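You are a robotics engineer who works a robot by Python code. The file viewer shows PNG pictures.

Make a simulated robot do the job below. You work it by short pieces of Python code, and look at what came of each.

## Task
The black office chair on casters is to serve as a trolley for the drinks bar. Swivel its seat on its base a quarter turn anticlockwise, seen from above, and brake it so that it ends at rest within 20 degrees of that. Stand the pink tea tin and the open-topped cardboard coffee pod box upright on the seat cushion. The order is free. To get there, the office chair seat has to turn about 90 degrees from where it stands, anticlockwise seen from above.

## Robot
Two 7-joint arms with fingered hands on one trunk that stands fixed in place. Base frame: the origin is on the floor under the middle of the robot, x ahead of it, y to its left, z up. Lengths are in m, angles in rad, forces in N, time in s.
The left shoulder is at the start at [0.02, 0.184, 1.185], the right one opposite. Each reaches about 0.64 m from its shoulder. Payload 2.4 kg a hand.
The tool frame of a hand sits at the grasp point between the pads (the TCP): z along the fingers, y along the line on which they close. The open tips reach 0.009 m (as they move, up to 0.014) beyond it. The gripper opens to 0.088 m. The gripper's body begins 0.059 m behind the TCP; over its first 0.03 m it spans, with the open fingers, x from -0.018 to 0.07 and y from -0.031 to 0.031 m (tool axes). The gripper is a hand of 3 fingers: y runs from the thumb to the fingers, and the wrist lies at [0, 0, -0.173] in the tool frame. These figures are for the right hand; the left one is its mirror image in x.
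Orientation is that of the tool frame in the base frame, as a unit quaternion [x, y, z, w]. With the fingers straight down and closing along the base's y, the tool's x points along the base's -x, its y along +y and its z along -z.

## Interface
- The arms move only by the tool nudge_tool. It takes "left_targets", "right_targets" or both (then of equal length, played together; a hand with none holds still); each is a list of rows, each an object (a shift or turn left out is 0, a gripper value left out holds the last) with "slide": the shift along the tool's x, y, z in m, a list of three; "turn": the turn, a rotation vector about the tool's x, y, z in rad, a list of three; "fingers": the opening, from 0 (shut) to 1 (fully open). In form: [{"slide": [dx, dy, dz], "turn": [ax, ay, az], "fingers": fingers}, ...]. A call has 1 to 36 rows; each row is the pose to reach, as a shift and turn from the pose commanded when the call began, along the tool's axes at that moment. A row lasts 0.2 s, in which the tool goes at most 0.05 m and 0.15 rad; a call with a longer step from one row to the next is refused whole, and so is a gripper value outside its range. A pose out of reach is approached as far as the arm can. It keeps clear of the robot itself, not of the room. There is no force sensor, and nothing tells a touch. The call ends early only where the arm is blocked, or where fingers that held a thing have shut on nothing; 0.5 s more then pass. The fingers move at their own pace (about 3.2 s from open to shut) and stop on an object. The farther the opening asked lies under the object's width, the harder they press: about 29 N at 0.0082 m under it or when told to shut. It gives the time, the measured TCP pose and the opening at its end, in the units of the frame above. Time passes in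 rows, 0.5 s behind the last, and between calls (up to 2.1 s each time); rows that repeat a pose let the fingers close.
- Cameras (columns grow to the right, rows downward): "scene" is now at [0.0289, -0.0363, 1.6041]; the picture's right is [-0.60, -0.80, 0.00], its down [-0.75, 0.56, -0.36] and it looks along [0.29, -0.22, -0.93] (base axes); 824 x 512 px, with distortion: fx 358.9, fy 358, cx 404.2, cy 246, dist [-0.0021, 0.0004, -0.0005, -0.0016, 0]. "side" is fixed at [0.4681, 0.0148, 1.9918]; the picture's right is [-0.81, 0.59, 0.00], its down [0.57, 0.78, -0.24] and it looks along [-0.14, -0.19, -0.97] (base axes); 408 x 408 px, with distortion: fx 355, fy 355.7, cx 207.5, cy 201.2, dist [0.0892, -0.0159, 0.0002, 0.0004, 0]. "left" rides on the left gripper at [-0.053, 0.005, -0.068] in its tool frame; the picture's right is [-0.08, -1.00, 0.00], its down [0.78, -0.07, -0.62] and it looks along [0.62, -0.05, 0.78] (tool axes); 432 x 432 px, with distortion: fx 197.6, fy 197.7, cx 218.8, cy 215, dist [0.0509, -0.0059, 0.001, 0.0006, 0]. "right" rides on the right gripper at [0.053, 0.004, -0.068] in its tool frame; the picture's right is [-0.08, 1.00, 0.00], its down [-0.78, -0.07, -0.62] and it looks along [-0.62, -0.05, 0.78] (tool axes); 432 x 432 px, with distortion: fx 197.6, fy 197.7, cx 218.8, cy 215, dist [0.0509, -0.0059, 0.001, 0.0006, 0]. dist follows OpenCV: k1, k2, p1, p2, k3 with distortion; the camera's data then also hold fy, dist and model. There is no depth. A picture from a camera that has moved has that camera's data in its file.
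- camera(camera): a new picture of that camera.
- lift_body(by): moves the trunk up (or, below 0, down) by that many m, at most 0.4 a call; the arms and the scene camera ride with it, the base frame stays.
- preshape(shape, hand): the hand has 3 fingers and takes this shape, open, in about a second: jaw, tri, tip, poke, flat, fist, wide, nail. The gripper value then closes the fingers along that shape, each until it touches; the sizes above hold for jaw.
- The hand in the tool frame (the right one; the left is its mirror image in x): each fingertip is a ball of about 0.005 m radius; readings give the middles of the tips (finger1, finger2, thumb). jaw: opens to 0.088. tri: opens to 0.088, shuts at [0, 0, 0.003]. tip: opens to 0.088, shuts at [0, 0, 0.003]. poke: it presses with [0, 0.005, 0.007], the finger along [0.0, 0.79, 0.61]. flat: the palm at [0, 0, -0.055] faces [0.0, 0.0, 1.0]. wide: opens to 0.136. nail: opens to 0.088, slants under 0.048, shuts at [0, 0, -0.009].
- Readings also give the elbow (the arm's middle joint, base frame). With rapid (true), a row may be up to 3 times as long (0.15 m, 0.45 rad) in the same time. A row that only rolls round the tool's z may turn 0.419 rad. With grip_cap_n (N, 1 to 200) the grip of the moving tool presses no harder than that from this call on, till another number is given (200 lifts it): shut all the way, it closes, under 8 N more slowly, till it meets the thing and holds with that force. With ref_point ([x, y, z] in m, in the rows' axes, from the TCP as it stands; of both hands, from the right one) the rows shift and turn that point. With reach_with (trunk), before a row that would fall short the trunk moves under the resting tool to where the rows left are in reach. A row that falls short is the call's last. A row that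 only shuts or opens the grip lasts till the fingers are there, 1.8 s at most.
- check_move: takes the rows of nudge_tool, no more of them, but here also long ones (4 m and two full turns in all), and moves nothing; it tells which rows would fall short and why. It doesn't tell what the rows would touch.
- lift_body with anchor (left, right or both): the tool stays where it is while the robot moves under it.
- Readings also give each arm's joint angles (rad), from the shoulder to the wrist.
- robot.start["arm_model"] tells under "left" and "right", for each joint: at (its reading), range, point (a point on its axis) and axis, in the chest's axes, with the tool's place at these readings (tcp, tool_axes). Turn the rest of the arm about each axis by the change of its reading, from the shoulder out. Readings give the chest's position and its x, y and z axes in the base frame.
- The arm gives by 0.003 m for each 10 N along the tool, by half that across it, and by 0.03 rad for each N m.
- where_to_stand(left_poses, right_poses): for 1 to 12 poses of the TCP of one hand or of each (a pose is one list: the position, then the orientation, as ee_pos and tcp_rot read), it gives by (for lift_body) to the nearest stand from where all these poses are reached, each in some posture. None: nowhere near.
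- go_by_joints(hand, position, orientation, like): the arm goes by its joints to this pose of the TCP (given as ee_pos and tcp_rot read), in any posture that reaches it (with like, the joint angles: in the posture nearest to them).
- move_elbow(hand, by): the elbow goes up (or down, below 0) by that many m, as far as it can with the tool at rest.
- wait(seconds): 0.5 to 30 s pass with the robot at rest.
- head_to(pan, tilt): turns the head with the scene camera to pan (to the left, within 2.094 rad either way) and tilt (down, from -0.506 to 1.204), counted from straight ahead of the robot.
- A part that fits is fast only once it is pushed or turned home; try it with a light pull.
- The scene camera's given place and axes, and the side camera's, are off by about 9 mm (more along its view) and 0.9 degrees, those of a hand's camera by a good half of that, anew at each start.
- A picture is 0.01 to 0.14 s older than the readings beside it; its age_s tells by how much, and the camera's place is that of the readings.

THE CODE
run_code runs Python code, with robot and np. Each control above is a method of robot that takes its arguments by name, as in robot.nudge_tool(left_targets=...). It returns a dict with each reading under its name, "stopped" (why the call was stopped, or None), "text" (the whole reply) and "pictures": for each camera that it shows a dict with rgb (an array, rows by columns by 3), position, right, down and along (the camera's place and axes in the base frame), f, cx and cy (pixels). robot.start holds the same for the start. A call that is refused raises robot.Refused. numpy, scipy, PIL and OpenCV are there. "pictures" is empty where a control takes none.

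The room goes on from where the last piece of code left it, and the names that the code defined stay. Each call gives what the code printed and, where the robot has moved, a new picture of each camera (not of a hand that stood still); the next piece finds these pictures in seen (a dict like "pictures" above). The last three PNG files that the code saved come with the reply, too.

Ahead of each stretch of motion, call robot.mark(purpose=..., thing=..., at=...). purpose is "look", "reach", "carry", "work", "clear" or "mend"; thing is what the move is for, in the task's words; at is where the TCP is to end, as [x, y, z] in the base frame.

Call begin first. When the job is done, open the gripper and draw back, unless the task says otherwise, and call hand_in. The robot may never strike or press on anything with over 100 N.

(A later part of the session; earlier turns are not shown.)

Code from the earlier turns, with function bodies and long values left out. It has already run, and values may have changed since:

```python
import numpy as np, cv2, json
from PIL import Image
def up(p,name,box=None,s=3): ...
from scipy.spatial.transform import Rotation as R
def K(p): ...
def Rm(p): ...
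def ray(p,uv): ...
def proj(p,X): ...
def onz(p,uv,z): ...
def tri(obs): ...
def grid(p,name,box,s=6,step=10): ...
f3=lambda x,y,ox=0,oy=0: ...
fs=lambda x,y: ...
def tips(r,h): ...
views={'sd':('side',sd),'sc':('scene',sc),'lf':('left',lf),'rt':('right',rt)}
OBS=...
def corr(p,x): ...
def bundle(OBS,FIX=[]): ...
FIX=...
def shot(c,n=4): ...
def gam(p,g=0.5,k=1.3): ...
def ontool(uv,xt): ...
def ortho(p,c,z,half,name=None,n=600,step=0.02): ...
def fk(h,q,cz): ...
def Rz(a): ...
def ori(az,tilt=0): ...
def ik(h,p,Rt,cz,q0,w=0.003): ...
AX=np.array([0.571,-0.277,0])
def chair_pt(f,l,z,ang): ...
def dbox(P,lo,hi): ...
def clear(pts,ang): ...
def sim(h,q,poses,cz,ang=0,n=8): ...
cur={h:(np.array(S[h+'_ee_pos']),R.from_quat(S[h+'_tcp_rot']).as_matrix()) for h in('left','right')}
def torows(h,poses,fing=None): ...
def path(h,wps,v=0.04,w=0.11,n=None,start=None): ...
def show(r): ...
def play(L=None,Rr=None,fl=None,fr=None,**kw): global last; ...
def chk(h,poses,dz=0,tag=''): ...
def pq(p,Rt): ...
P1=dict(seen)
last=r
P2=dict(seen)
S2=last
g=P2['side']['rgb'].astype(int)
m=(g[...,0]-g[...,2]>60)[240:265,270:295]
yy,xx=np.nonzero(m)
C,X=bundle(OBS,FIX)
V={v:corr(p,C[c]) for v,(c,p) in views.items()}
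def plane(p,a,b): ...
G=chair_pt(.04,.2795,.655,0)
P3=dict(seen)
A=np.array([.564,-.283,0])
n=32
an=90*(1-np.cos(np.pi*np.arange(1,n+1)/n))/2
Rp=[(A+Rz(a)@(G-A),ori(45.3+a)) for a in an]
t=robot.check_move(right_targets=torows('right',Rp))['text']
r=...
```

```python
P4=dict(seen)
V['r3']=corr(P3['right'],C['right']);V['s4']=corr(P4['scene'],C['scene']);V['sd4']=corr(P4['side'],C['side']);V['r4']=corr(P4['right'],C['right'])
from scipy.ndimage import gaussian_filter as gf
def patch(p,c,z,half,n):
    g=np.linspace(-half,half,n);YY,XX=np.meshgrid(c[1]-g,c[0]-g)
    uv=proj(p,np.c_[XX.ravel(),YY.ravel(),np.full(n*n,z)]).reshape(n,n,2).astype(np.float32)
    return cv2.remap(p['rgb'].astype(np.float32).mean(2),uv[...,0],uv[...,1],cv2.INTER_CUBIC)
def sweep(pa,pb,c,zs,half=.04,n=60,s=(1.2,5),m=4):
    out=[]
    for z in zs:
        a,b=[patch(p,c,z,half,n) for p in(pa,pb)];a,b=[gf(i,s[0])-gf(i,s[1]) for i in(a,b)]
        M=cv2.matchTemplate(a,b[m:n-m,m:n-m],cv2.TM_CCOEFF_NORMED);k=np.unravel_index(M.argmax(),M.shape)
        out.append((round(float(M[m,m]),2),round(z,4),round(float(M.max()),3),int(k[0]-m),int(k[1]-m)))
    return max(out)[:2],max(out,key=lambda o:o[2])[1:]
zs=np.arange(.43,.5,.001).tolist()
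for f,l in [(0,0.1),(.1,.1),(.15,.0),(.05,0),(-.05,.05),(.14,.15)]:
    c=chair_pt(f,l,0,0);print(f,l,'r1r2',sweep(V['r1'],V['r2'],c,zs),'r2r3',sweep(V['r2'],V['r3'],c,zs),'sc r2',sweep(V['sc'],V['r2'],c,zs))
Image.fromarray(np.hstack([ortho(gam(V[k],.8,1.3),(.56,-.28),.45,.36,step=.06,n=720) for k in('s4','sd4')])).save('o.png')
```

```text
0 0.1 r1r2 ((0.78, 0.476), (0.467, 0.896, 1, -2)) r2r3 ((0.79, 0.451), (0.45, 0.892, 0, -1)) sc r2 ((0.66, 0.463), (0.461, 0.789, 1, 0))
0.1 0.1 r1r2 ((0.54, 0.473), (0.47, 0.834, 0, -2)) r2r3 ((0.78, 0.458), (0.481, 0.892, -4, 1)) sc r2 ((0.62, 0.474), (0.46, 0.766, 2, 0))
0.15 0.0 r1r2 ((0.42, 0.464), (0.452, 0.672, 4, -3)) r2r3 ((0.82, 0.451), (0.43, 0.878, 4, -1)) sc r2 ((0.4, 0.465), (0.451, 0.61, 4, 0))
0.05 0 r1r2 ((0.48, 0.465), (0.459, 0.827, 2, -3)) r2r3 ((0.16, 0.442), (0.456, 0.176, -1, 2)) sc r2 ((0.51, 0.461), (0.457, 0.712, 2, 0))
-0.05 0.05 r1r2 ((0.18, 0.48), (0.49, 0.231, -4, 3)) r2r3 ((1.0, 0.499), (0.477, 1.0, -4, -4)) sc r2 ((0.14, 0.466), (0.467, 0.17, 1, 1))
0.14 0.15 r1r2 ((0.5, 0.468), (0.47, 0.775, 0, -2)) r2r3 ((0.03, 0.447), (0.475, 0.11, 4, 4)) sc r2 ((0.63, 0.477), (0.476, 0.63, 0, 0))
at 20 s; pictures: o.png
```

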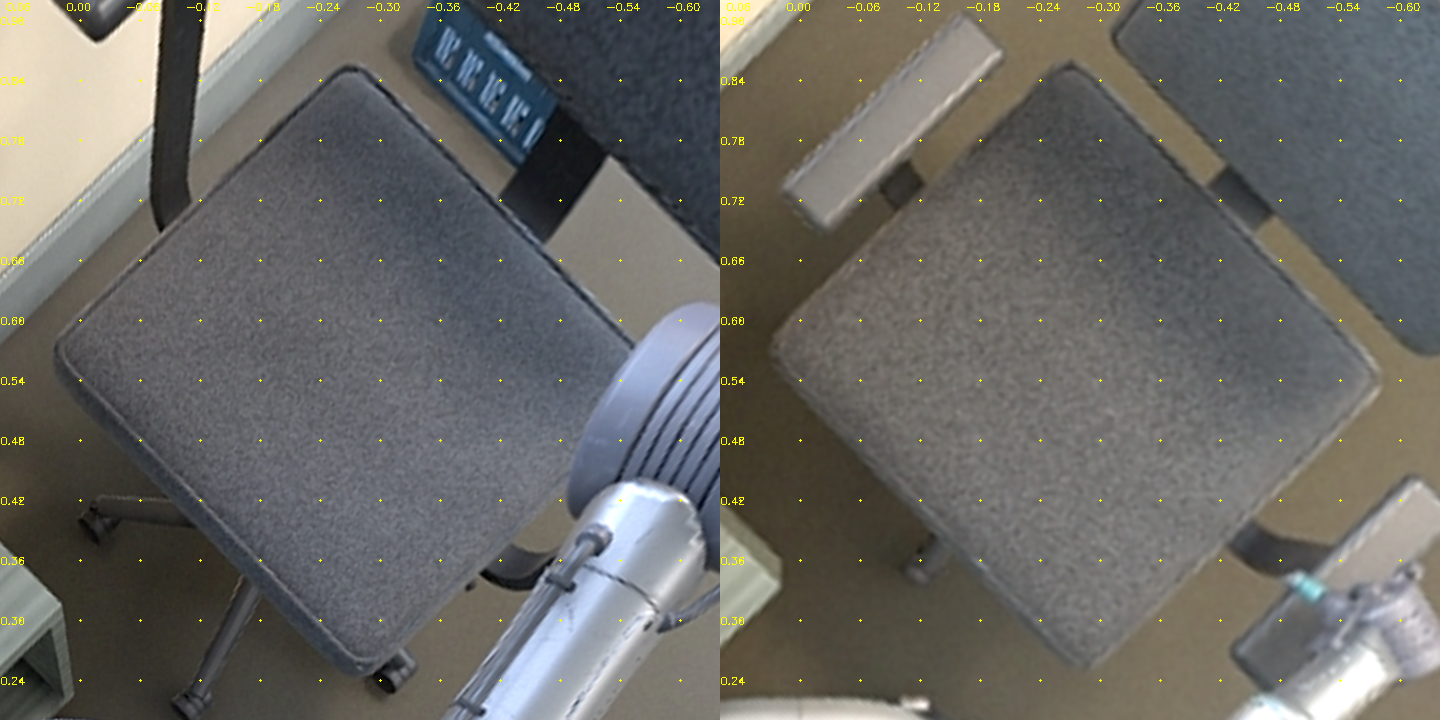

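```python
views.update({'r3':('right',P3['right']),'s4':('scene',P4['scene']),'sd4':('side',P4['side']),'r4':('right',P4['right'])})
def match(ref,others,c,z,half=.04,n=60,m=7,s=(1.3,5),thr=.55):
    def hp(v):
        i=patch(V[v],c,z,half,n); return gf(i,s[0])-gf(i,s[1]),i
    b,raw=hp(ref)
    if raw.min()<15 or gf(raw,4).std()>6: return None
    o={ref:tuple(proj(V[ref],[c[0],c[1],z])[0])}
    for v in others:
        a,raw=hp(v)
        if raw.min()<15 or gf(raw,4).std()>6: continue
        M=cv2.matchTemplate(a,b[m:n-m,m:n-m],cv2.TM_CCOEFF_NORMED);i,j=np.unravel_index(M.argmax(),M.shape)
        if M.max()<thr or min(i,j)==0 or max(i,j)==2*m: continue
        sub=lambda l,c_,r:(l-r)/(2*(l-2*c_+r))
        di=i-m+sub(*M[i-1:i+2,j]);dj=j-m+sub(*M[i,j-1:j+2]);k=2*half/(n-1)
        o[v]=tuple(proj(V[v],[c[0]-di*k,c[1]-dj*k,z])[0])
    return o
O2=dict(OBS)
for f in (-.08,0,.08,.15):
    for l in (-.15,-.07,0,.07,.15):
        o=match('sc',['r1','r2','r3','sd','s2','lf','rt'],chair_pt(f,l,0,0),.463)
        if o and len(o)>=3: O2['T%.2f,%.2f'%(f,l)]=o; print(f,l,list(o))
C,X=bundle(O2,FIX)
V={v:corr(p,C[c]) for v,(c,p) in views.items()}
```

```text
-0.08 0.07 ['sc', 'lf', 'rt']
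0 -0.15 ['sc', 'r1', 'sd', 's2']
0 0 ['sc', 'r1', 'rt']
0 0.07 ['sc', 'r1', 'r2', 'sd', 'rt']
0 0.15 ['sc', 'r1', 'r2', 'lf', 'rt']
0.08 -0.15 ['sc', 'r1', 'sd', 's2']
0.08 -0.07 ['sc', 'r1', 'sd']
0.08 0 ['sc', 'r1', 'r2', 'sd']
0.08 0.07 ['sc', 'r1', 'r2', 'r3', 'sd']
0.08 0.15 ['sc', 'r1', 'r2']
0.15 -0.15 ['sc', 'r1', 'sd', 's2']
0.15 -0.07 ['sc', 'r1', 'r2']
0.15 0 ['sc', 'r1', 'r2', 'r3', 'sd']
0.15 0.07 ['sc', 'r1', 'r2', 'sd']
0.15 0.15 ['sc', 'r1', 'r2']
side [-0.0001  0.0014  0.0076  0.0044 -0.0112  0.0039]
scene [-0.0106  0.0054 -0.0164 -0.0017 -0.0023  0.001 ]
left [-0.0048 -0.0001  0.0098  0.0003 -0.0075 -0.0055]
right [ 0.0027  0.0028  0.0037 -0.0021  0.0014  0.0123]
tabA [0.3304 0.0196 0.4141] [[0.1, -0.1], [0.6, -0.2], [0.5, -0.1], [0.6, 1.2], [0.5, 1.2], [0.1, -0.4], [0.3, -0.7], [0.3, -0.0]]
tabB [0.6525 0.3424 0.4119] [[-0.1, -0.1], [-0.0, -0.3], [0.1, 0.2], [-0.3, -0.0], [0.1, 0.0], [0.4, -0.2], [0.0, -0.2], [0.0, 0.3]]
tin [0.3773 0.187  0.5292] [[0.2, 0.3], [0.2, -0.2], [-0.3, 1.2], [0.5, 0.6], [-0.3, -0.0], [0.2, -0.4], [0.4, -0.1]]
bx1 [0.3524 0.3186 0.5646] [[0.1, 0.3], [0.8, 0.4], [0.6, -0.3], [0.1, -0.1], [0.5, -0.1], [0.2, -0.3], [-0.1, 0.2]]
bx2 [0.303  0.3581 0.566 ] [[-0.6, 0.2], [-0.1, -0.3], [-0.5, 0.3], [-0.0, -0.8], [-0.2, -0.1], [0.4, 0.3]]
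bx3 [0.3408 0.406  0.5611] [[-0.3, -0.4], [-0.1, -0.4], [0.0, -1.5], [-0.7, -0.1], [0.5, 1.2]]
bx4 [0.3921 0.3651 0.5635] [[0.0, -0.1], [-0.2, -0.0], [-1.0, 0.2], [-0.7, -0.1], [-0.2, -0.0], [0.7, 0.7]]
bxb1 [0.352  0.3086 0.4197] [[-0.1, -0.3], [0.2, 0.2], [0.6, -0.3], [0.0, -1.0], [-0.3, 0.1], [-0.6, 1.2]]
nFO [0.4359 0.0211 0.665 ] [[0.0, -0.1], [-0.2, 0.5], [0.5, -0.1], [0.1, 0.0]]
nFI [ 0.472  -0.0129  0.6648] [[0.4, 0.2], [0.3, -0.1], [0.1, -0.4], [0.2, -0.5]]
nRO [ 0.2813 -0.1369  0.6731] [[0.4, -0.1], [-0.9, 0.4], [0.2, 0.9], [-0.6, 0.6]]
nRI [ 0.3157 -0.1708  0.6661] [[0.6, -0.2], [0.6, 0.3], [0.1, -0.1], [0.3, 0.8]]
fFO [ 0.8591 -0.4078  0.6777] [[-0.6, -0.3], [0.2, -0.2], [1.6, -0.9]]
fFI [ 0.8268 -0.3741  0.6691] [[0.4, 0.6], [0.5, -0.0], [-0.3, 0.6]]
fRO [ 0.7146 -0.5706  0.6478] [[0.1, 0.1], [-0.2, 0.1]]
fRI [ 0.6771 -0.5346  0.6578] [[0.3, 0.3], [-0.4, 0.2]]
shN [ 0.2231 -0.3454  0.9584] [[0.0, -0.6], [-0.6, 1.2], [-0.1, 0.8]]
shF [ 0.5018 -0.6232  0.9508] [[0.0, 0.0], [-0.0, 0.0]]
seatFF [ 0.8744 -0.2876  0.4447] [[-0.3, 0.1], [0.4, -0.2], [0.7, -0.3]]
seatNF [0.5578 0.0253 0.4548] [[-0.5, -0.5], [0.3, 1.0], [0.6, 1.5]]
seatNR [ 0.2675 -0.275   0.4295] [[-0.5, 0.0], [-0.4, 0.7], [0.6, 0.2]]
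seatFR [ 0.5843 -0.5793  0.4486] [[0.3, 0.8], [0.6, -0.3]]
estop [0.061  0.1034 0.2757] [[0.0, 0.0], [0.2, -0.2], [0.3, -0.2], [0.1, 0.0]]
T-0.08,0.07 [ 0.4641 -0.2823  0.4712] [[-0.3, -0.4], [-0.2, -0.0], [-0.3, -0.5]]
T0.00,-0.15 [ 0.6783 -0.3804  0.4628] [[-0.3, 0.1], [-0.3, 0.0], [0.1, -0.0], [0.1, 0.1]]
T0.00,0.00 [ 0.5692 -0.2742  0.468 ] [[-0.3, 0.1], [-0.3, 0.1], [-0.1, -0.6]]
T0.00,0.07 [ 0.5193 -0.2255  0.47  ] [[-0.2, -0.1], [-0.4, -0.0], [0.1, -0.0], [-0.0, 0.1], [0.1, -0.6]]
T0.00,0.15 [ 0.4615 -0.1689  0.4738] [[-0.3, -0.1], [-0.4, -0.0], [-0.0, -0.1], [-0.3, -0.1], [0.0, -0.4]]
T0.08,-0.15 [ 0.7334 -0.3237  0.4637] [[-0.1, 0.1], [-0.2, -0.0], [0.0, 0.0], [-0.0, 0.1]]
T0.08,-0.07 [ 0.6773 -0.268   0.4628] [[-0.1, 0.1], [-0.1, -0.1], [0.0, 0.1]]
T0.08,0.00 [ 0.6265 -0.2189  0.4656] [[-0.1, -0.1], [-0.3, 0.0], [0.1, -0.0], [0.3, -0.1]]
T0.08,0.07 [ 0.5765 -0.1696  0.4662] [[-0.1, -0.0], [-0.4, 0.0], [0.6, -0.5], [-0.3, 0.3], [-0.1, 0.0]]
T0.08,0.15 [ 0.5168 -0.1131  0.4751] [[-0.2, -0.3], [-0.2, -0.3], [0.2, 0.0]]
T0.15,-0.15 [ 0.7826 -0.2743  0.4642] [[-0.1, -0.0], [-0.1, 0.0], [0.1, 0.0], [0.1, 0.0]]
T0.15,-0.07 [ 0.7229 -0.2171  0.4687] [[-0.2, 0.1], [-0.1, -0.1], [0.0, 0.0]]
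T0.15,0.00 [ 0.6779 -0.1701  0.4614] [[-0.0, -0.1], [-0.3, -0.1], [0.7, -0.4], [-0.3, 0.3], [-0.1, 0.0]]
T0.15,0.07 [ 0.6243 -0.1198  0.4687] [[-0.1, -0.1], [-0.3, -0.1], [0.1, -0.0], [0.1, -0.1]]
T0.15,0.15 [ 0.5677 -0.0642  0.4698] [[-0.1, -0.2], [-0.1, -0.2], [0.1, -0.0]]
at 20 s; pictures: none, as the robot has not moved
```

```python
TIN=np.array([.378,.1875,.5285]);dT=Rz(44)@[1,0,0]
up_=(cur['right'][0]+[0,0,.05],cur['right'][1])
TT=38
tinp=[(TIN-.03*dT+[0,0,.04],ori(44,TT)),(TIN-.004*dT+[0,0,-.016],ori(44,TT)),(TIN-.004*dT+[0,0,.07],ori(44,TT)),((.45,-.28,.58),ori(0,TT))]
for mid in [[((.36,-.1,.62),ori(44,38))],[((.35,-.35,.70),ori(100,10)),((.42,-.2,.66),ori(30,50)),((.45,0,.6),ori(30,60))],[((.35,-.35,.70),ori(90,0)),((.36,-.2,.66),ori(20,50))],[((.35,-.35,.70),ori(90,20)),((.36,-.2,.66),ori(44,70))],[((.35,-.35,.70),ori(90,20)),((.36,-.15,.58),ori(44,50))],[((.33,-.3,.70),ori(110,40)),((.36,-.1,.68),ori(70,80))]]:
    chk('right',[up_]+mid+tinp)
q0,e=ik('right',*up_,.794,np.array(last['right_joint angles']))
q1,e=ik('right',*tinp[0],.794,np.array([1.3,-.3,1.35,1.0,-2.2,-.8,-.75]));print(q0.round(2),q1.round(2),e)
for s in np.linspace(0,1,11):
    p,Rt,pts=fk('right',q0+(q1-q0)*s,.794);print(round(s,1),p.round(3),Rt[:,2].round(2),'elb',pts[3].round(2),'wr',pts[5].round(2),np.round(clear(pts,90),2))
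```

```text
right  right hand would fall short: row 3, 4, 5, 6 (row 3: joint 2, 7 at its end (1 is at the shoulder); short by 0.022 m and 0.0 rad; another posture of the arm reaches the las
right  right hand would fall short: row 5, 6, 7, 8 (row 5: joint 2, 7 at its end (1 is at the shoulder); short by 0.013 m and 0.035 rad; another posture of the arm reaches the l
right  right hand would fall short: row 4, 5, 6, 7 (row 4: joint 2, 7 at its end (1 is at the shoulder); short by 0.017 m and 0.017 rad; another posture of the arm reaches the l
right  right hand would fall short: row 4, 5, 6, 7 (row 4: joint 2, 7 at its end (1 is at the shoulder); short by 0.013 m and 0.017 rad; another posture of the arm reaches the l
right  right hand would fall short: row 4, 5, 6, 7 (row 4: joint 2, 7 at its end (1 is at the shoulder); short by 0.013 m and 0.017 rad; another posture of the arm reaches the l
right  right hand would fall short: row 4, 5, 6, 7 (row 4: joint 2, 7 at its end (1 is at the shoulder); short by 0.011 m and 0.035 rad; another posture of the arm reaches the l
[ 2.26  0.29 -0.9   1.13 -2.6   1.26 -1.78] [ 1.4  -0.15  1.39  1.36 -2.27 -0.96 -0.57] 5.3990619220349505e-05
0.0 [ 0.333 -0.447  0.705] [ 0. -0. -1.] elb [ 0.2  -0.27  0.92] wr [ 0.33 -0.45  0.88] [0.26 0.21]
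0.1 [ 0.392 -0.398  0.657] [ 0.12  0.01 -0.99] elb [ 0.22 -0.26  0.91] wr [ 0.37 -0.4   0.83] [0.26 0.16]
0.2 [ 0.438 -0.333  0.612] [ 0.23  0.07 -0.97] elb [ 0.23 -0.24  0.89] wr [ 0.4  -0.35  0.78] [0.27 0.14]
0.3 [ 0.468 -0.258  0.573] [ 0.32  0.15 -0.94] elb [ 0.24 -0.23  0.87] wr [ 0.41 -0.28  0.73] [0.31 0.15]
0.4 [ 0.482 -0.177  0.542] [ 0.4   0.24 -0.89] elb [ 0.25 -0.21  0.85] wr [ 0.41 -0.22  0.7 ] [0.35 0.19]
0.5 [ 0.481 -0.097  0.523] [ 0.45  0.32 -0.83] elb [ 0.26 -0.19  0.83] wr [ 0.4  -0.15  0.67] [0.41 0.22]
0.6 [ 0.467 -0.022  0.514] [ 0.49  0.38 -0.78] elb [ 0.26 -0.18  0.81] wr [ 0.38 -0.09  0.65] [0.47 0.25]
0.7 [0.445 0.043 0.516] [ 0.52  0.42 -0.75] elb [ 0.26 -0.16  0.79] wr [ 0.36 -0.03  0.65] [0.5  0.26]
0.8 [0.417 0.097 0.527] [ 0.52  0.43 -0.74] elb [ 0.26 -0.15  0.78] wr [0.33 0.02 0.65] [0.51 0.26]
0.9 [0.387 0.139 0.545] [ 0.5   0.43 -0.75] elb [ 0.25 -0.13  0.76] wr [0.3  0.06 0.68] [0.53 0.27]
1.0 [0.356 0.167 0.568] [ 0.44  0.43 -0.79] elb [ 0.25 -0.12  0.75] wr [0.28 0.09 0.7 ] [0.54 0.28]
at 20 s; pictures: scene, side
```

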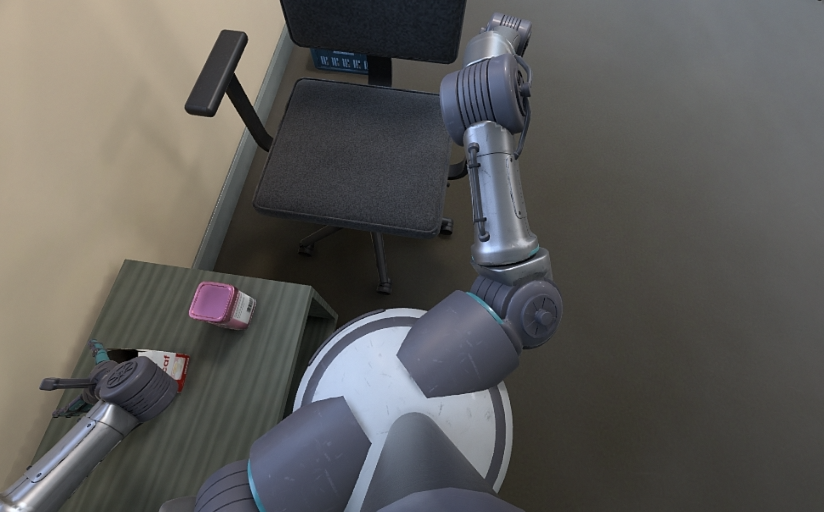

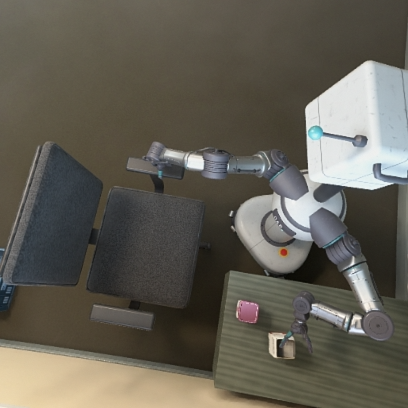

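```python
away=(np.array([.385,-.34,.715]),ori(112,5))
q0,e=ik('right',*away,.794,np.array(last['right_joint angles']))
pre_t=(TIN-.035*dT+[0,0,.055],ori(44,TT))
q1,e=ik('right',*pre_t,.794,np.array([1.25,-.2,1.45,1.2,-2.3,-1,-.6]));print(q0.round(2),q1.round(2),e)
for s in np.linspace(0,1,11):
    p,Rt,pts=fk('right',q0+(q1-q0)*s,.794);print(round(s,1),p.round(3),Rt[:,2].round(2),'cam',(p+Rt@[.07,0,-.06]).round(2),'elb',pts[3].round(2),'wr',pts[5].round(2))
print('left',fk('left',last['left_joint angles'],.794)[2].round(3))
BOX=np.array([.347,.362,0])
from PIL import ImageDraw
def wire(p,c,az,levels,s=5,half=None):
    Q=[np.array([c+Rz(az)@[a*w/2,b*d/2,z] for a,b in((1,1),(1,-1),(-1,-1),(-1,1))]) for z,w,d in levels]
    U=[proj(p,q) for q in Q];al=np.vstack(U);m=(al.min(0)+al.max(0))/2;hf=int(np.ptp(al,axis=0).max()/2+8)
    box=(int(m[0])-hf,int(m[1])-hf,int(m[0])+hf,int(m[1])+hf);s=480/(2*hf)
    im=Image.fromarray(p['rgb']).crop(box).resize((480,480),Image.BICUBIC);d=ImageDraw.Draw(im)
    f=lambda u:tuple((u-box[:2]+.5)*s)
    for k,u in enumerate(U):
        for i in range(4):
            d.line([f(u[i]),f(u[(i+1)%4])],fill='lime')
            if k: d.line([f(u[i]),f(U[k-1][i])],fill='cyan')
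    return np.array(im)
lv=[(.413,.074,.074),(.538,.074,.074),(.564,.062,.063)]
ims=[wire(V[k],BOX+[-.001,-.001,0],51,lv) for k in('sc','sd','lf','r1','l1','l2')]
Image.fromarray(np.vstack([np.hstack(ims[:3]),np.hstack(ims[3:])])).save('o.png')
ims=[wire(V[k],TIN*[1,1,0],44,[(.413,.077,.077),(.5285,.077,.077)]) for k in('s2','sd','lf','r1','l1','r2')]
Image.fromarray(np.vstack([np.hstack(ims[:3]),np.hstack(ims[3:])])).save('t.png')
```

```text
[ 2.2   0.03 -0.84  1.11 -2.45  1.41 -1.17] [ 1.36 -0.12  1.49  1.43 -2.3  -1.05 -0.61] 2.117468486259471e-05
0.0 [ 0.385 -0.34   0.715] [-0.03  0.08 -1.  ] cam [ 0.41 -0.41  0.77] elb [ 0.22 -0.21  0.92] wr [ 0.39 -0.35  0.89]
0.1 [ 0.421 -0.292  0.652] [ 0.05  0.13 -0.99] cam [ 0.45 -0.36  0.71] elb [ 0.24 -0.2   0.9 ] wr [ 0.41 -0.31  0.82]
0.2 [ 0.445 -0.231  0.597] [ 0.13  0.2  -0.97] cam [ 0.47 -0.3   0.65] elb [ 0.24 -0.19  0.88] wr [ 0.42 -0.27  0.76]
0.3 [ 0.454 -0.162  0.552] [ 0.2   0.29 -0.94] cam [ 0.47 -0.24  0.6 ] elb [ 0.25 -0.18  0.86] wr [ 0.42 -0.21  0.71]
0.4 [ 0.452 -0.09   0.521] [ 0.27  0.37 -0.89] cam [ 0.46 -0.17  0.56] elb [ 0.26 -0.18  0.84] wr [ 0.41 -0.15  0.67]
0.5 [ 0.441 -0.021  0.504] [ 0.33  0.44 -0.84] cam [ 0.44 -0.11  0.53] elb [ 0.26 -0.17  0.82] wr [ 0.38 -0.1   0.65]
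0.6 [0.424 0.041 0.502] [ 0.38  0.48 -0.79] cam [ 0.41 -0.05  0.52] elb [ 0.26 -0.16  0.8 ] wr [ 0.36 -0.04  0.64]
0.7 [0.404 0.092 0.511] [ 0.43  0.5  -0.75] cam [0.38 0.   0.52] elb [ 0.26 -0.15  0.79] wr [0.33 0.01 0.64]
0.8 [0.385 0.13  0.531] [ 0.46  0.49 -0.74] cam [0.34 0.05 0.53] elb [ 0.26 -0.14  0.77] wr [0.31 0.04 0.66]
0.9 [0.367 0.154 0.556] [ 0.47  0.46 -0.75] cam [0.31 0.08 0.56] elb [ 0.25 -0.13  0.76] wr [0.29 0.07 0.69]
1.0 [0.353 0.163 0.583] [ 0.44  0.43 -0.79] cam [0.29 0.1  0.59] elb [ 0.25 -0.13  0.74] wr [0.28 0.09 0.72]
left [[0.02  0.123 0.794]
 [0.02  0.184 0.794]
 [0.036 0.253 0.808]
 [0.099 0.409 0.831]
 [0.153 0.367 0.798]
 [0.221 0.248 0.737]
 [0.254 0.284 0.711]]
at 20 s; pictures: o.png, t.png
```

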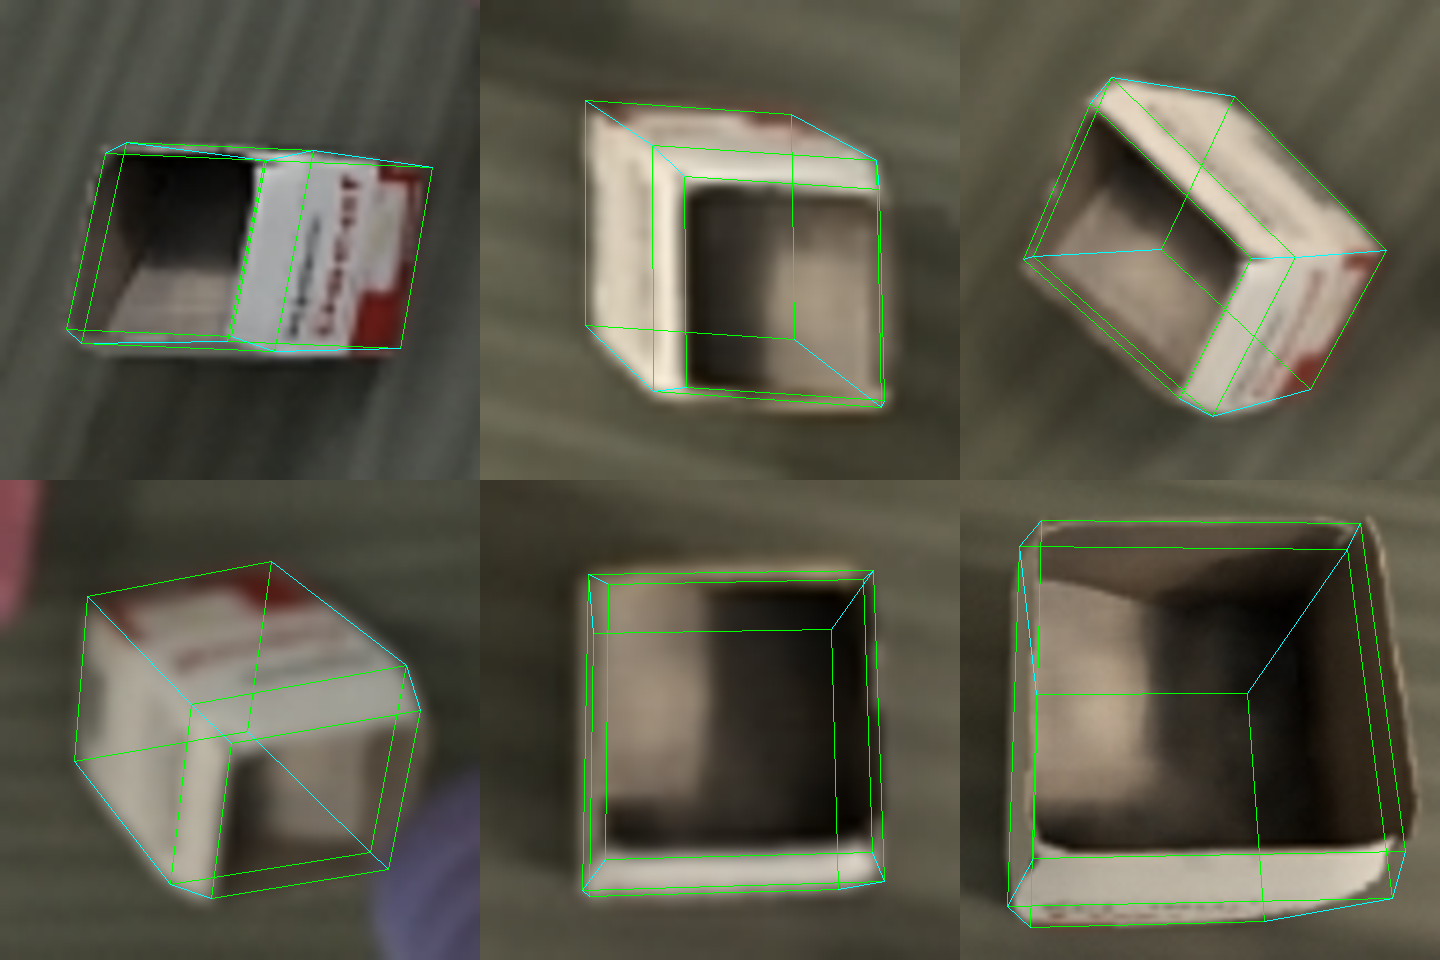

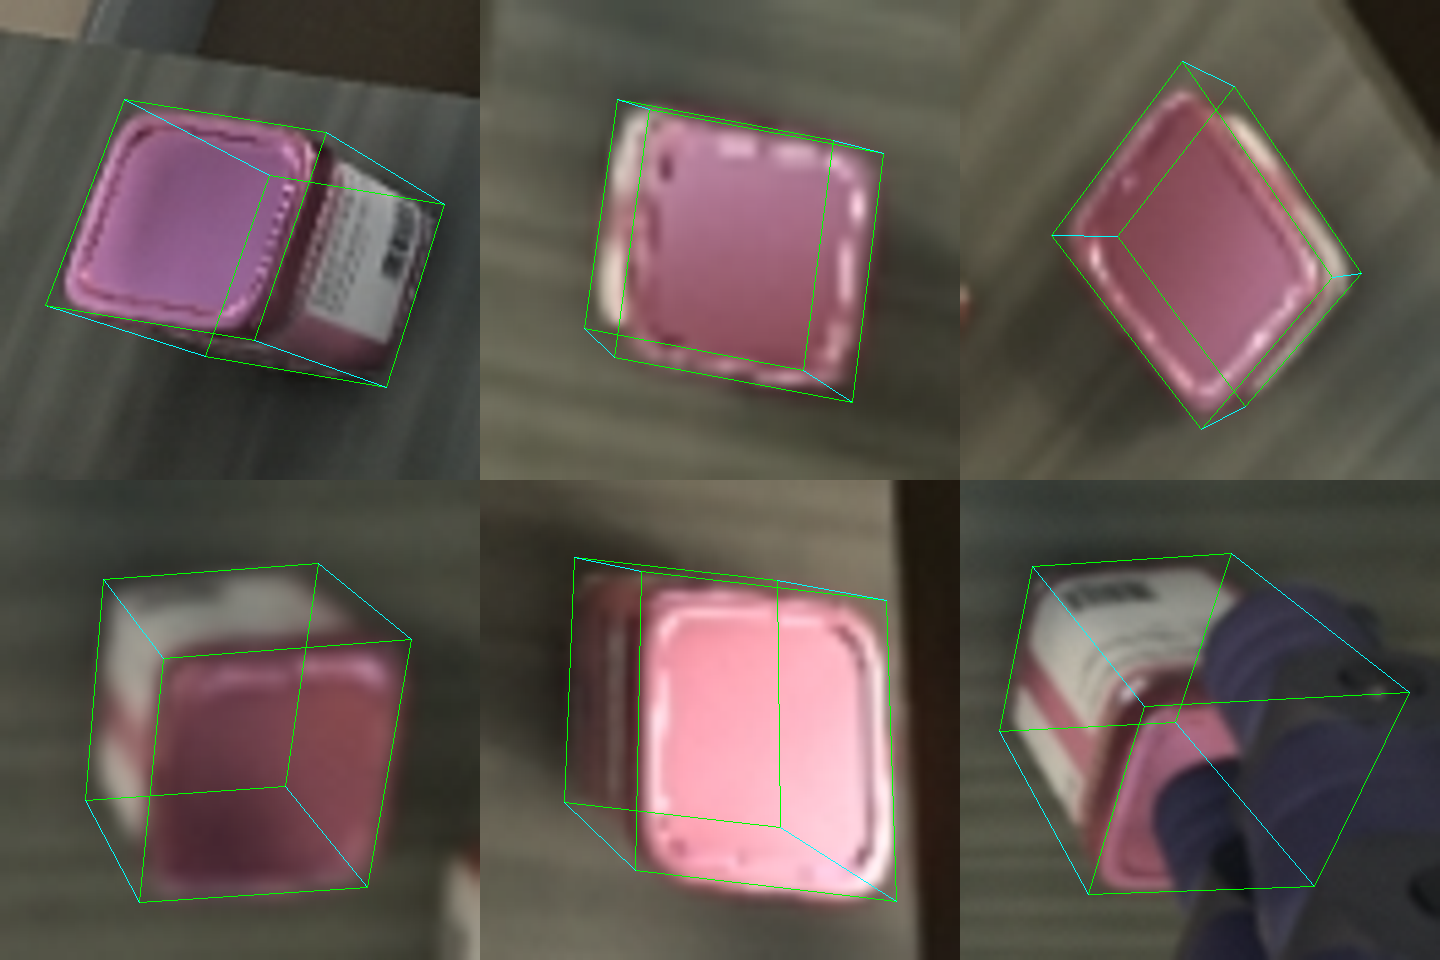

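```python
import time,io,contextlib
def okq(h,poses):
    try: return robot.check_move(**{h+'_targets':torows(h,poses)})['text'].split('\n')[0]
    except robot.Refused as e: return 'refused '+str(e)
tinp=[pre_t,(TIN-.004*dT+[0,0,-.016],ori(44,TT)),(TIN-.004*dT+[0,0,.07],ori(44,TT)),((.45,-.28,.58),ori(0,TT))]
rng=np.random.default_rng(0);t0=time.time();good=[];k=0
from collections import Counter
cn=Counter()
while time.time()-t0<50 and len(good)<8:
    a=[rng.uniform(.38,.47),rng.uniform(-.25,-.12),rng.uniform(.58,.68),rng.uniform(50,110),rng.uniform(15,45),rng.uniform(.38,.48),rng.uniform(-.08,.06),rng.uniform(.55,.62),rng.uniform(35,80),rng.uniform(40,65)]
    t=okq('right',[up_,away,(a[:3],ori(*a[3:5])),(a[5:8],ori(*a[8:]))]+tinp);k+=1
    cn[t[t.find('('):][:45]]+=1
    if t.startswith('every'): good.append(a);print(np.round(a,2))
print(k,cn)
```

```text
[ 4.400e-01 -2.500e-01  6.500e-01  5.096e+01  3.774e+01  4.300e-01
  5.000e-02  5.500e-01  7.286e+01  4.167e+01]
[ 3.800e-01 -2.000e-01  5.900e-01  8.916e+01  2.322e+01  4.500e-01
  5.000e-02  5.600e-01  7.392e+01  4.149e+01]
53 Counter({'(row 5: joint 2, 7 at its end (1 is at the sh': 36, '(row 5: joint 2 at its end (1 is at the shoul': 12, 'h': 2, '(row 3: the arm is stretched; short by 0.045 ': 1, '(row 3: the arm is stretched; short by 0.019 ': 1, '(row 3: the arm is stretched; short by 0.023 ': 1})
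at 20 s; pictures: scene, side
```

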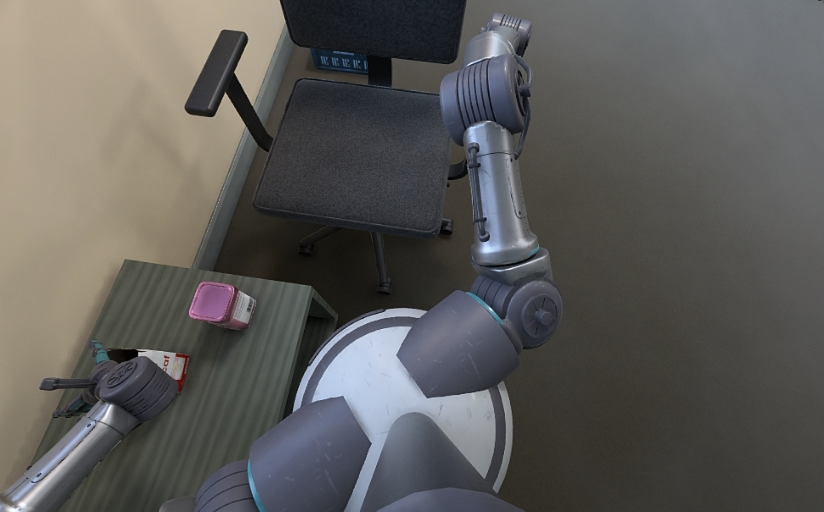

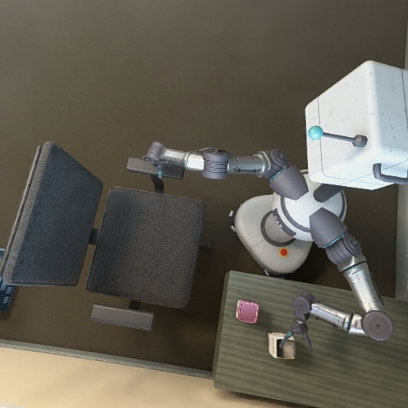

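```python
np.set_printoptions(suppress=True,linewidth=200)
def hand_pts(p,Rt,w=.075): return p+np.array([[0,w,0],[0,-w,0],[0,0,0],[0,w/2,0],[0,-w/2,0],[.07,0,-.06]])@Rt.T
def tinclr(p,Rt): return dbox((hand_pts(p,Rt)-TIN)@Rz(44),np.array([-.039,-.039,-.12]),np.array([.039,.039,0])).min()
for tgt in [pre_t,(TIN-.035*dT+[0,0,.07],ori(44,42))]:
  for g in ([1.9,-.35,.8,1.2,-1.6,-.6,-.6],[1.7,-.25,1.0,1.2,-1.8,-.7,-.6],[1.5,-.2,1.25,1.2,-2.0,-.8,-.6]):
    q1,e=ik('right',*tgt,.794,np.array(g));F=[fk('right',q0+(q1-q0)*s,.794) for s in np.linspace(0,1,21)]
    print(q1.round(2),round(e,4),'minz',round(min(f[0][2] for f in F),3),'hand minz',round(min(hand_pts(*f[:2])[:,2].min() for f in F),3),'tin',round(min(tinclr(*f[:2]) for f in F),3),[f[0].round(2).tolist() for f in F[::4]])
```

```text
[ 1.87 -0.31  0.92  1.43 -1.95 -0.56 -0.2 ] 0.0001 minz 0.572 hand minz 0.549 tin 0.029 [[0.38, -0.34, 0.71], [0.45, -0.24, 0.65], [0.48, -0.12, 0.6], [0.47, -0.01, 0.58], [0.43, 0.09, 0.57], [0.35, 0.16, 0.58]]
[ 1.73 -0.23  1.08  1.43 -2.04 -0.71 -0.31] 0.0001 minz 0.552 hand minz 0.525 tin 0.019 [[0.38, -0.34, 0.71], [0.45, -0.24, 0.64], [0.48, -0.12, 0.58], [0.46, -0.0, 0.55], [0.42, 0.1, 0.56], [0.35, 0.16, 0.58]]
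[ 1.57 -0.16  1.26  1.43 -2.15 -0.87 -0.44] 0.0 minz 0.529 hand minz 0.499 tin 0.009 [[0.38, -0.34, 0.71], [0.45, -0.24, 0.62], [0.47, -0.11, 0.55], [0.45, 0.01, 0.53], [0.4, 0.11, 0.54], [0.35, 0.16, 0.58]]
[ 1.85 -0.24  1.    1.5  -2.13 -0.63 -0.11] 0.0002 minz 0.566 hand minz 0.54 tin 0.033 [[0.38, -0.34, 0.71], [0.45, -0.25, 0.64], [0.47, -0.13, 0.59], [0.46, -0.01, 0.57], [0.42, 0.09, 0.57], [0.35, 0.16, 0.6]]
[ 1.73 -0.18  1.13  1.5  -2.18 -0.75 -0.23] 0.0001 minz 0.547 hand minz 0.52 tin 0.026 [[0.38, -0.34, 0.71], [0.45, -0.25, 0.63], [0.47, -0.12, 0.57], [0.45, -0.0, 0.55], [0.41, 0.1, 0.56], [0.35, 0.16, 0.6]]
[ 1.57 -0.12  1.29  1.51 -2.25 -0.89 -0.37] 0.0001 minz 0.525 hand minz 0.497 tin 0.016 [[0.38, -0.34, 0.71], [0.44, -0.24, 0.61], [0.46, -0.11, 0.55], [0.44, 0.01, 0.52], [0.4, 0.11, 0.55], [0.35, 0.16, 0.6]]
at 20 s; pictures: none, as the robot has not moved
```

```python
robot.mark(purpose='clear',thing='office chair armrest',at=away[0].tolist())
r=robot.preshape(shape='wide',hand='right');last=r;show(r);print(r['right_fingertips'])
if r['right_opening']>.1:
    Rp=path('right',[(cur['right'][0]+[0,0,.035],cur['right'][1]),away])
    r=play(Rr=Rp,fr=np.linspace(1,.8,len(Rp)));print(r['right_fingertips'])
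```

```text
t 20.5 stopped None chest [0.0007, -0.0009, 0.7941]
left [0.3251, 0.3611, 0.6534] cmd [0.325 0.36  0.653] rot err [-0.001  0.003 -0.007] open 0.0879 q [2.265, 1.262, 0.494, 2.386, 0.408, 1.625, 0.513] elb [0.1021, 0.4065, 0.8326]
right [0.3324, -0.4458, 0.6556] cmd [ 0.333  -0.4465  0.655 ] rot err [ 0.002 -0.001 -0.004] open 0.1355 q [2.178, 0.312, -0.838, 1.199, -2.559, 1.122, -1.819] elb [0.2128, -0.2747, 0.9032]
[[0.0085, 0.0684, -0.0101], [-0.0082, 0.0695, -0.0099], [0.0004, -0.0707, -0.0135]]
t 22.6 stopped None chest [0.0002, 0.0003, 0.7921]
left [0.3251, 0.3613, 0.6535] cmd [0.325 0.36  0.653] rot err [-0.001  0.003 -0.007] open 0.0879 q [2.267, 1.264, 0.494, 2.386, 0.41, 1.625, 0.511] elb [0.1015, 0.409, 0.8269]
right [0.3847, -0.3394, 0.7144] cmd [ 0.385 -0.34   0.715] rot err [ 0.004 -0.    -0.001] open 0.1058 q [2.152, -0.003, -0.944, 1.11, -2.347, 1.461, -1.218] elb [0.2272, -0.2057, 0.9109]
[[0.0085, 0.0552, -0.0013], [-0.0077, 0.0549, -0.0013], [-0.0003, -0.0576, -0.0016]]
at 23 s; pictures: scene, right, side
```

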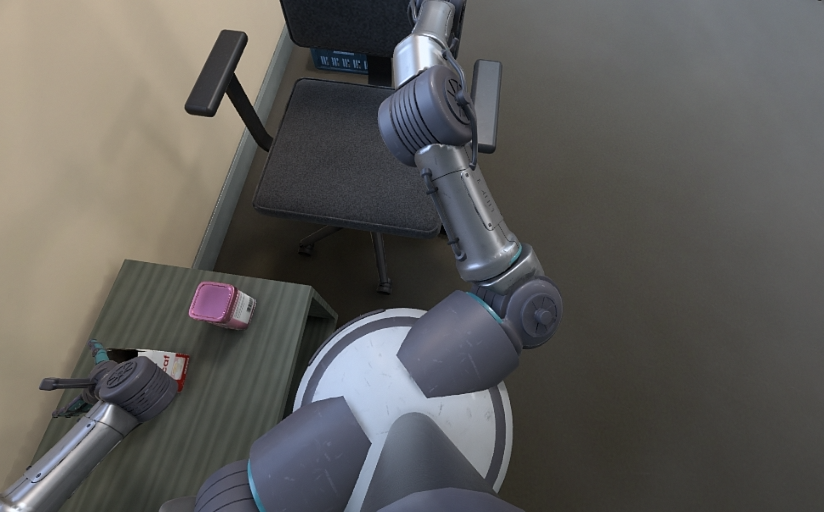

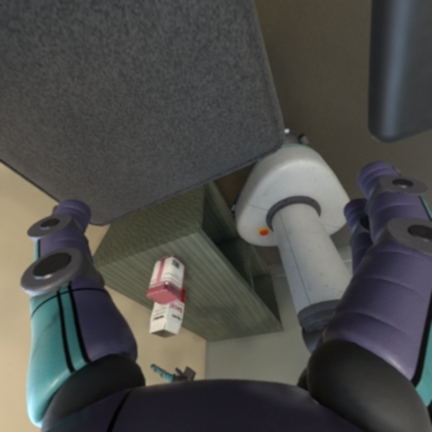

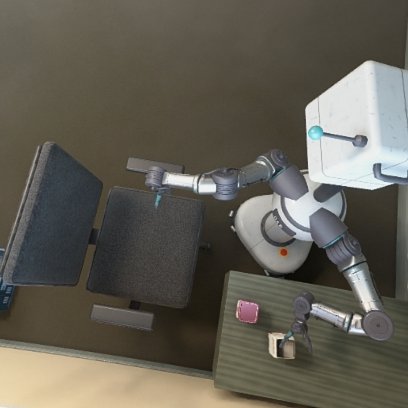

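```python
P5=dict(seen)
pre_t=(TIN-.035*dT+[0,0,.066],ori(44,39))
q0=np.array(last['right_joint angles'])
q1,e=ik('right',*pre_t,.793,np.array([1.87,-.27,.96,1.45,-2.03,-.62,-.15]));F=[fk('right',q0+(q1-q0)*s,.793) for s in np.linspace(0,1,21)]
print(q1.round(2),min(tinclr(*f[:2]) for f in F),min(hand_pts(*f[:2])[:,2].min() for f in F))
robot.mark(purpose='reach',thing='pink tea tin',at=(TIN+[0,0,-.016]).tolist())
r=robot.go_by_joints(hand='right',position=pre_t[0].tolist(),orientation=R.from_matrix(pre_t[1]).as_quat().tolist(),like=q1.tolist());last=r;cur['right']=pre_t;show(r)
for t in (30,33,36,39):
    chk('right',[(TIN-.004*dT+[0,0,-.018],ori(44,t)),(TIN-.02*dT+[0,0,.07],ori(44,t)),((.45,-.28,.60),ori(0,t)),((.45,-.28,.56),ori(0,t))],tag=t)
```

```text
[ 1.87 -0.28  0.97  1.46 -1.98 -0.6  -0.2 ] 0.02928725978761353 0.5392141564920486
t 25.5 stopped None chest [0.0002, 0.0005, 0.7926]
left [0.325, 0.3614, 0.6534] cmd [0.325 0.36  0.653] rot err [-0.001  0.003 -0.007] open 0.0879 q [2.265, 1.262, 0.494, 2.386, 0.408, 1.625, 0.513] elb [0.1008, 0.4076, 0.8321]
right [0.3517, 0.164, 0.5939] cmd [0.3528 0.1632 0.5945] rot err [-0.004  0.001  0.003] open 0.1032 q [1.913, -0.304, 0.93, 1.461, -1.953, -0.553, -0.175] elb [0.2367, -0.0912, 0.8511]
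right 30 every row is in reach
right 33 every row is in reach
right 36 every row is in reach
right 39 every row is in reach
at 26 s; pictures: scene, right, side
```

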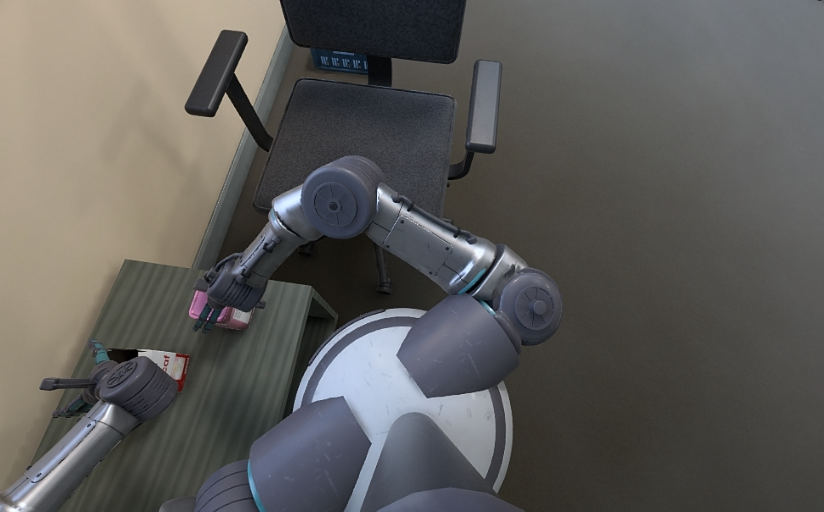

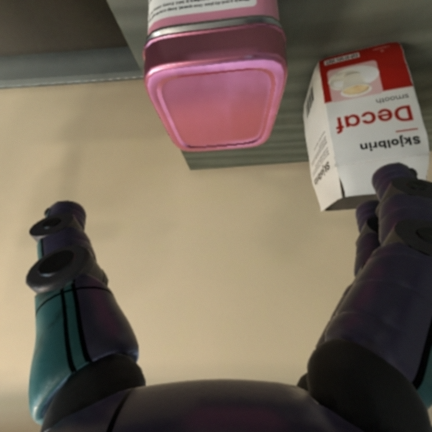

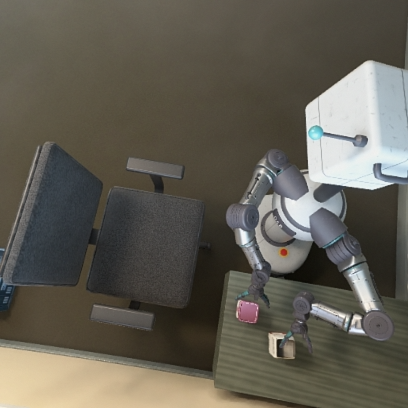

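```python
P6=dict(seen);S6=last
views.update({'r5':('right',P5['right']),'s5':('scene',P5['scene']),'sd5':('side',P5['side']),'r6':('right',P6['right']),'s6':('scene',P6['scene']),'sd6':('side',P6['side'])})
V={v:corr(p,C[c]) for v,(c,p) in views.items()}
a=wire(V['r6'],TIN*[1,1,0],44,[(.51,.076,.076),(.5285,.076,.076)]);b=wire(V['r6'],BOX+[-.001,-.001,0],50,lv)
Image.fromarray(np.hstack([a,b,ortho(V['r6'],TIN,.5285,.06,n=480)])).save('o.png')
grid(P6['right'],'r.png',(130,0,432,240),s=4,step=20)
print(proj(V['r6'],tips(last,'right')),proj(V['r2'],tips(S2,'right')),proj(V['l2'],tips(S2,'left')))
```

```text
[[381.94734468 177.15677331]
 [364.01359459 213.49799696]
 [ 64.72647386 215.92386831]] [[340.45210012 176.4650299 ]
 [329.5692494  209.94306341]
 [105.05644535 208.57914267]] [[ 90.44165153 180.30408058]
 [105.05251928 212.66008678]
 [351.16123043 211.24064504]]
at 26 s; pictures: o.png, r.png
```

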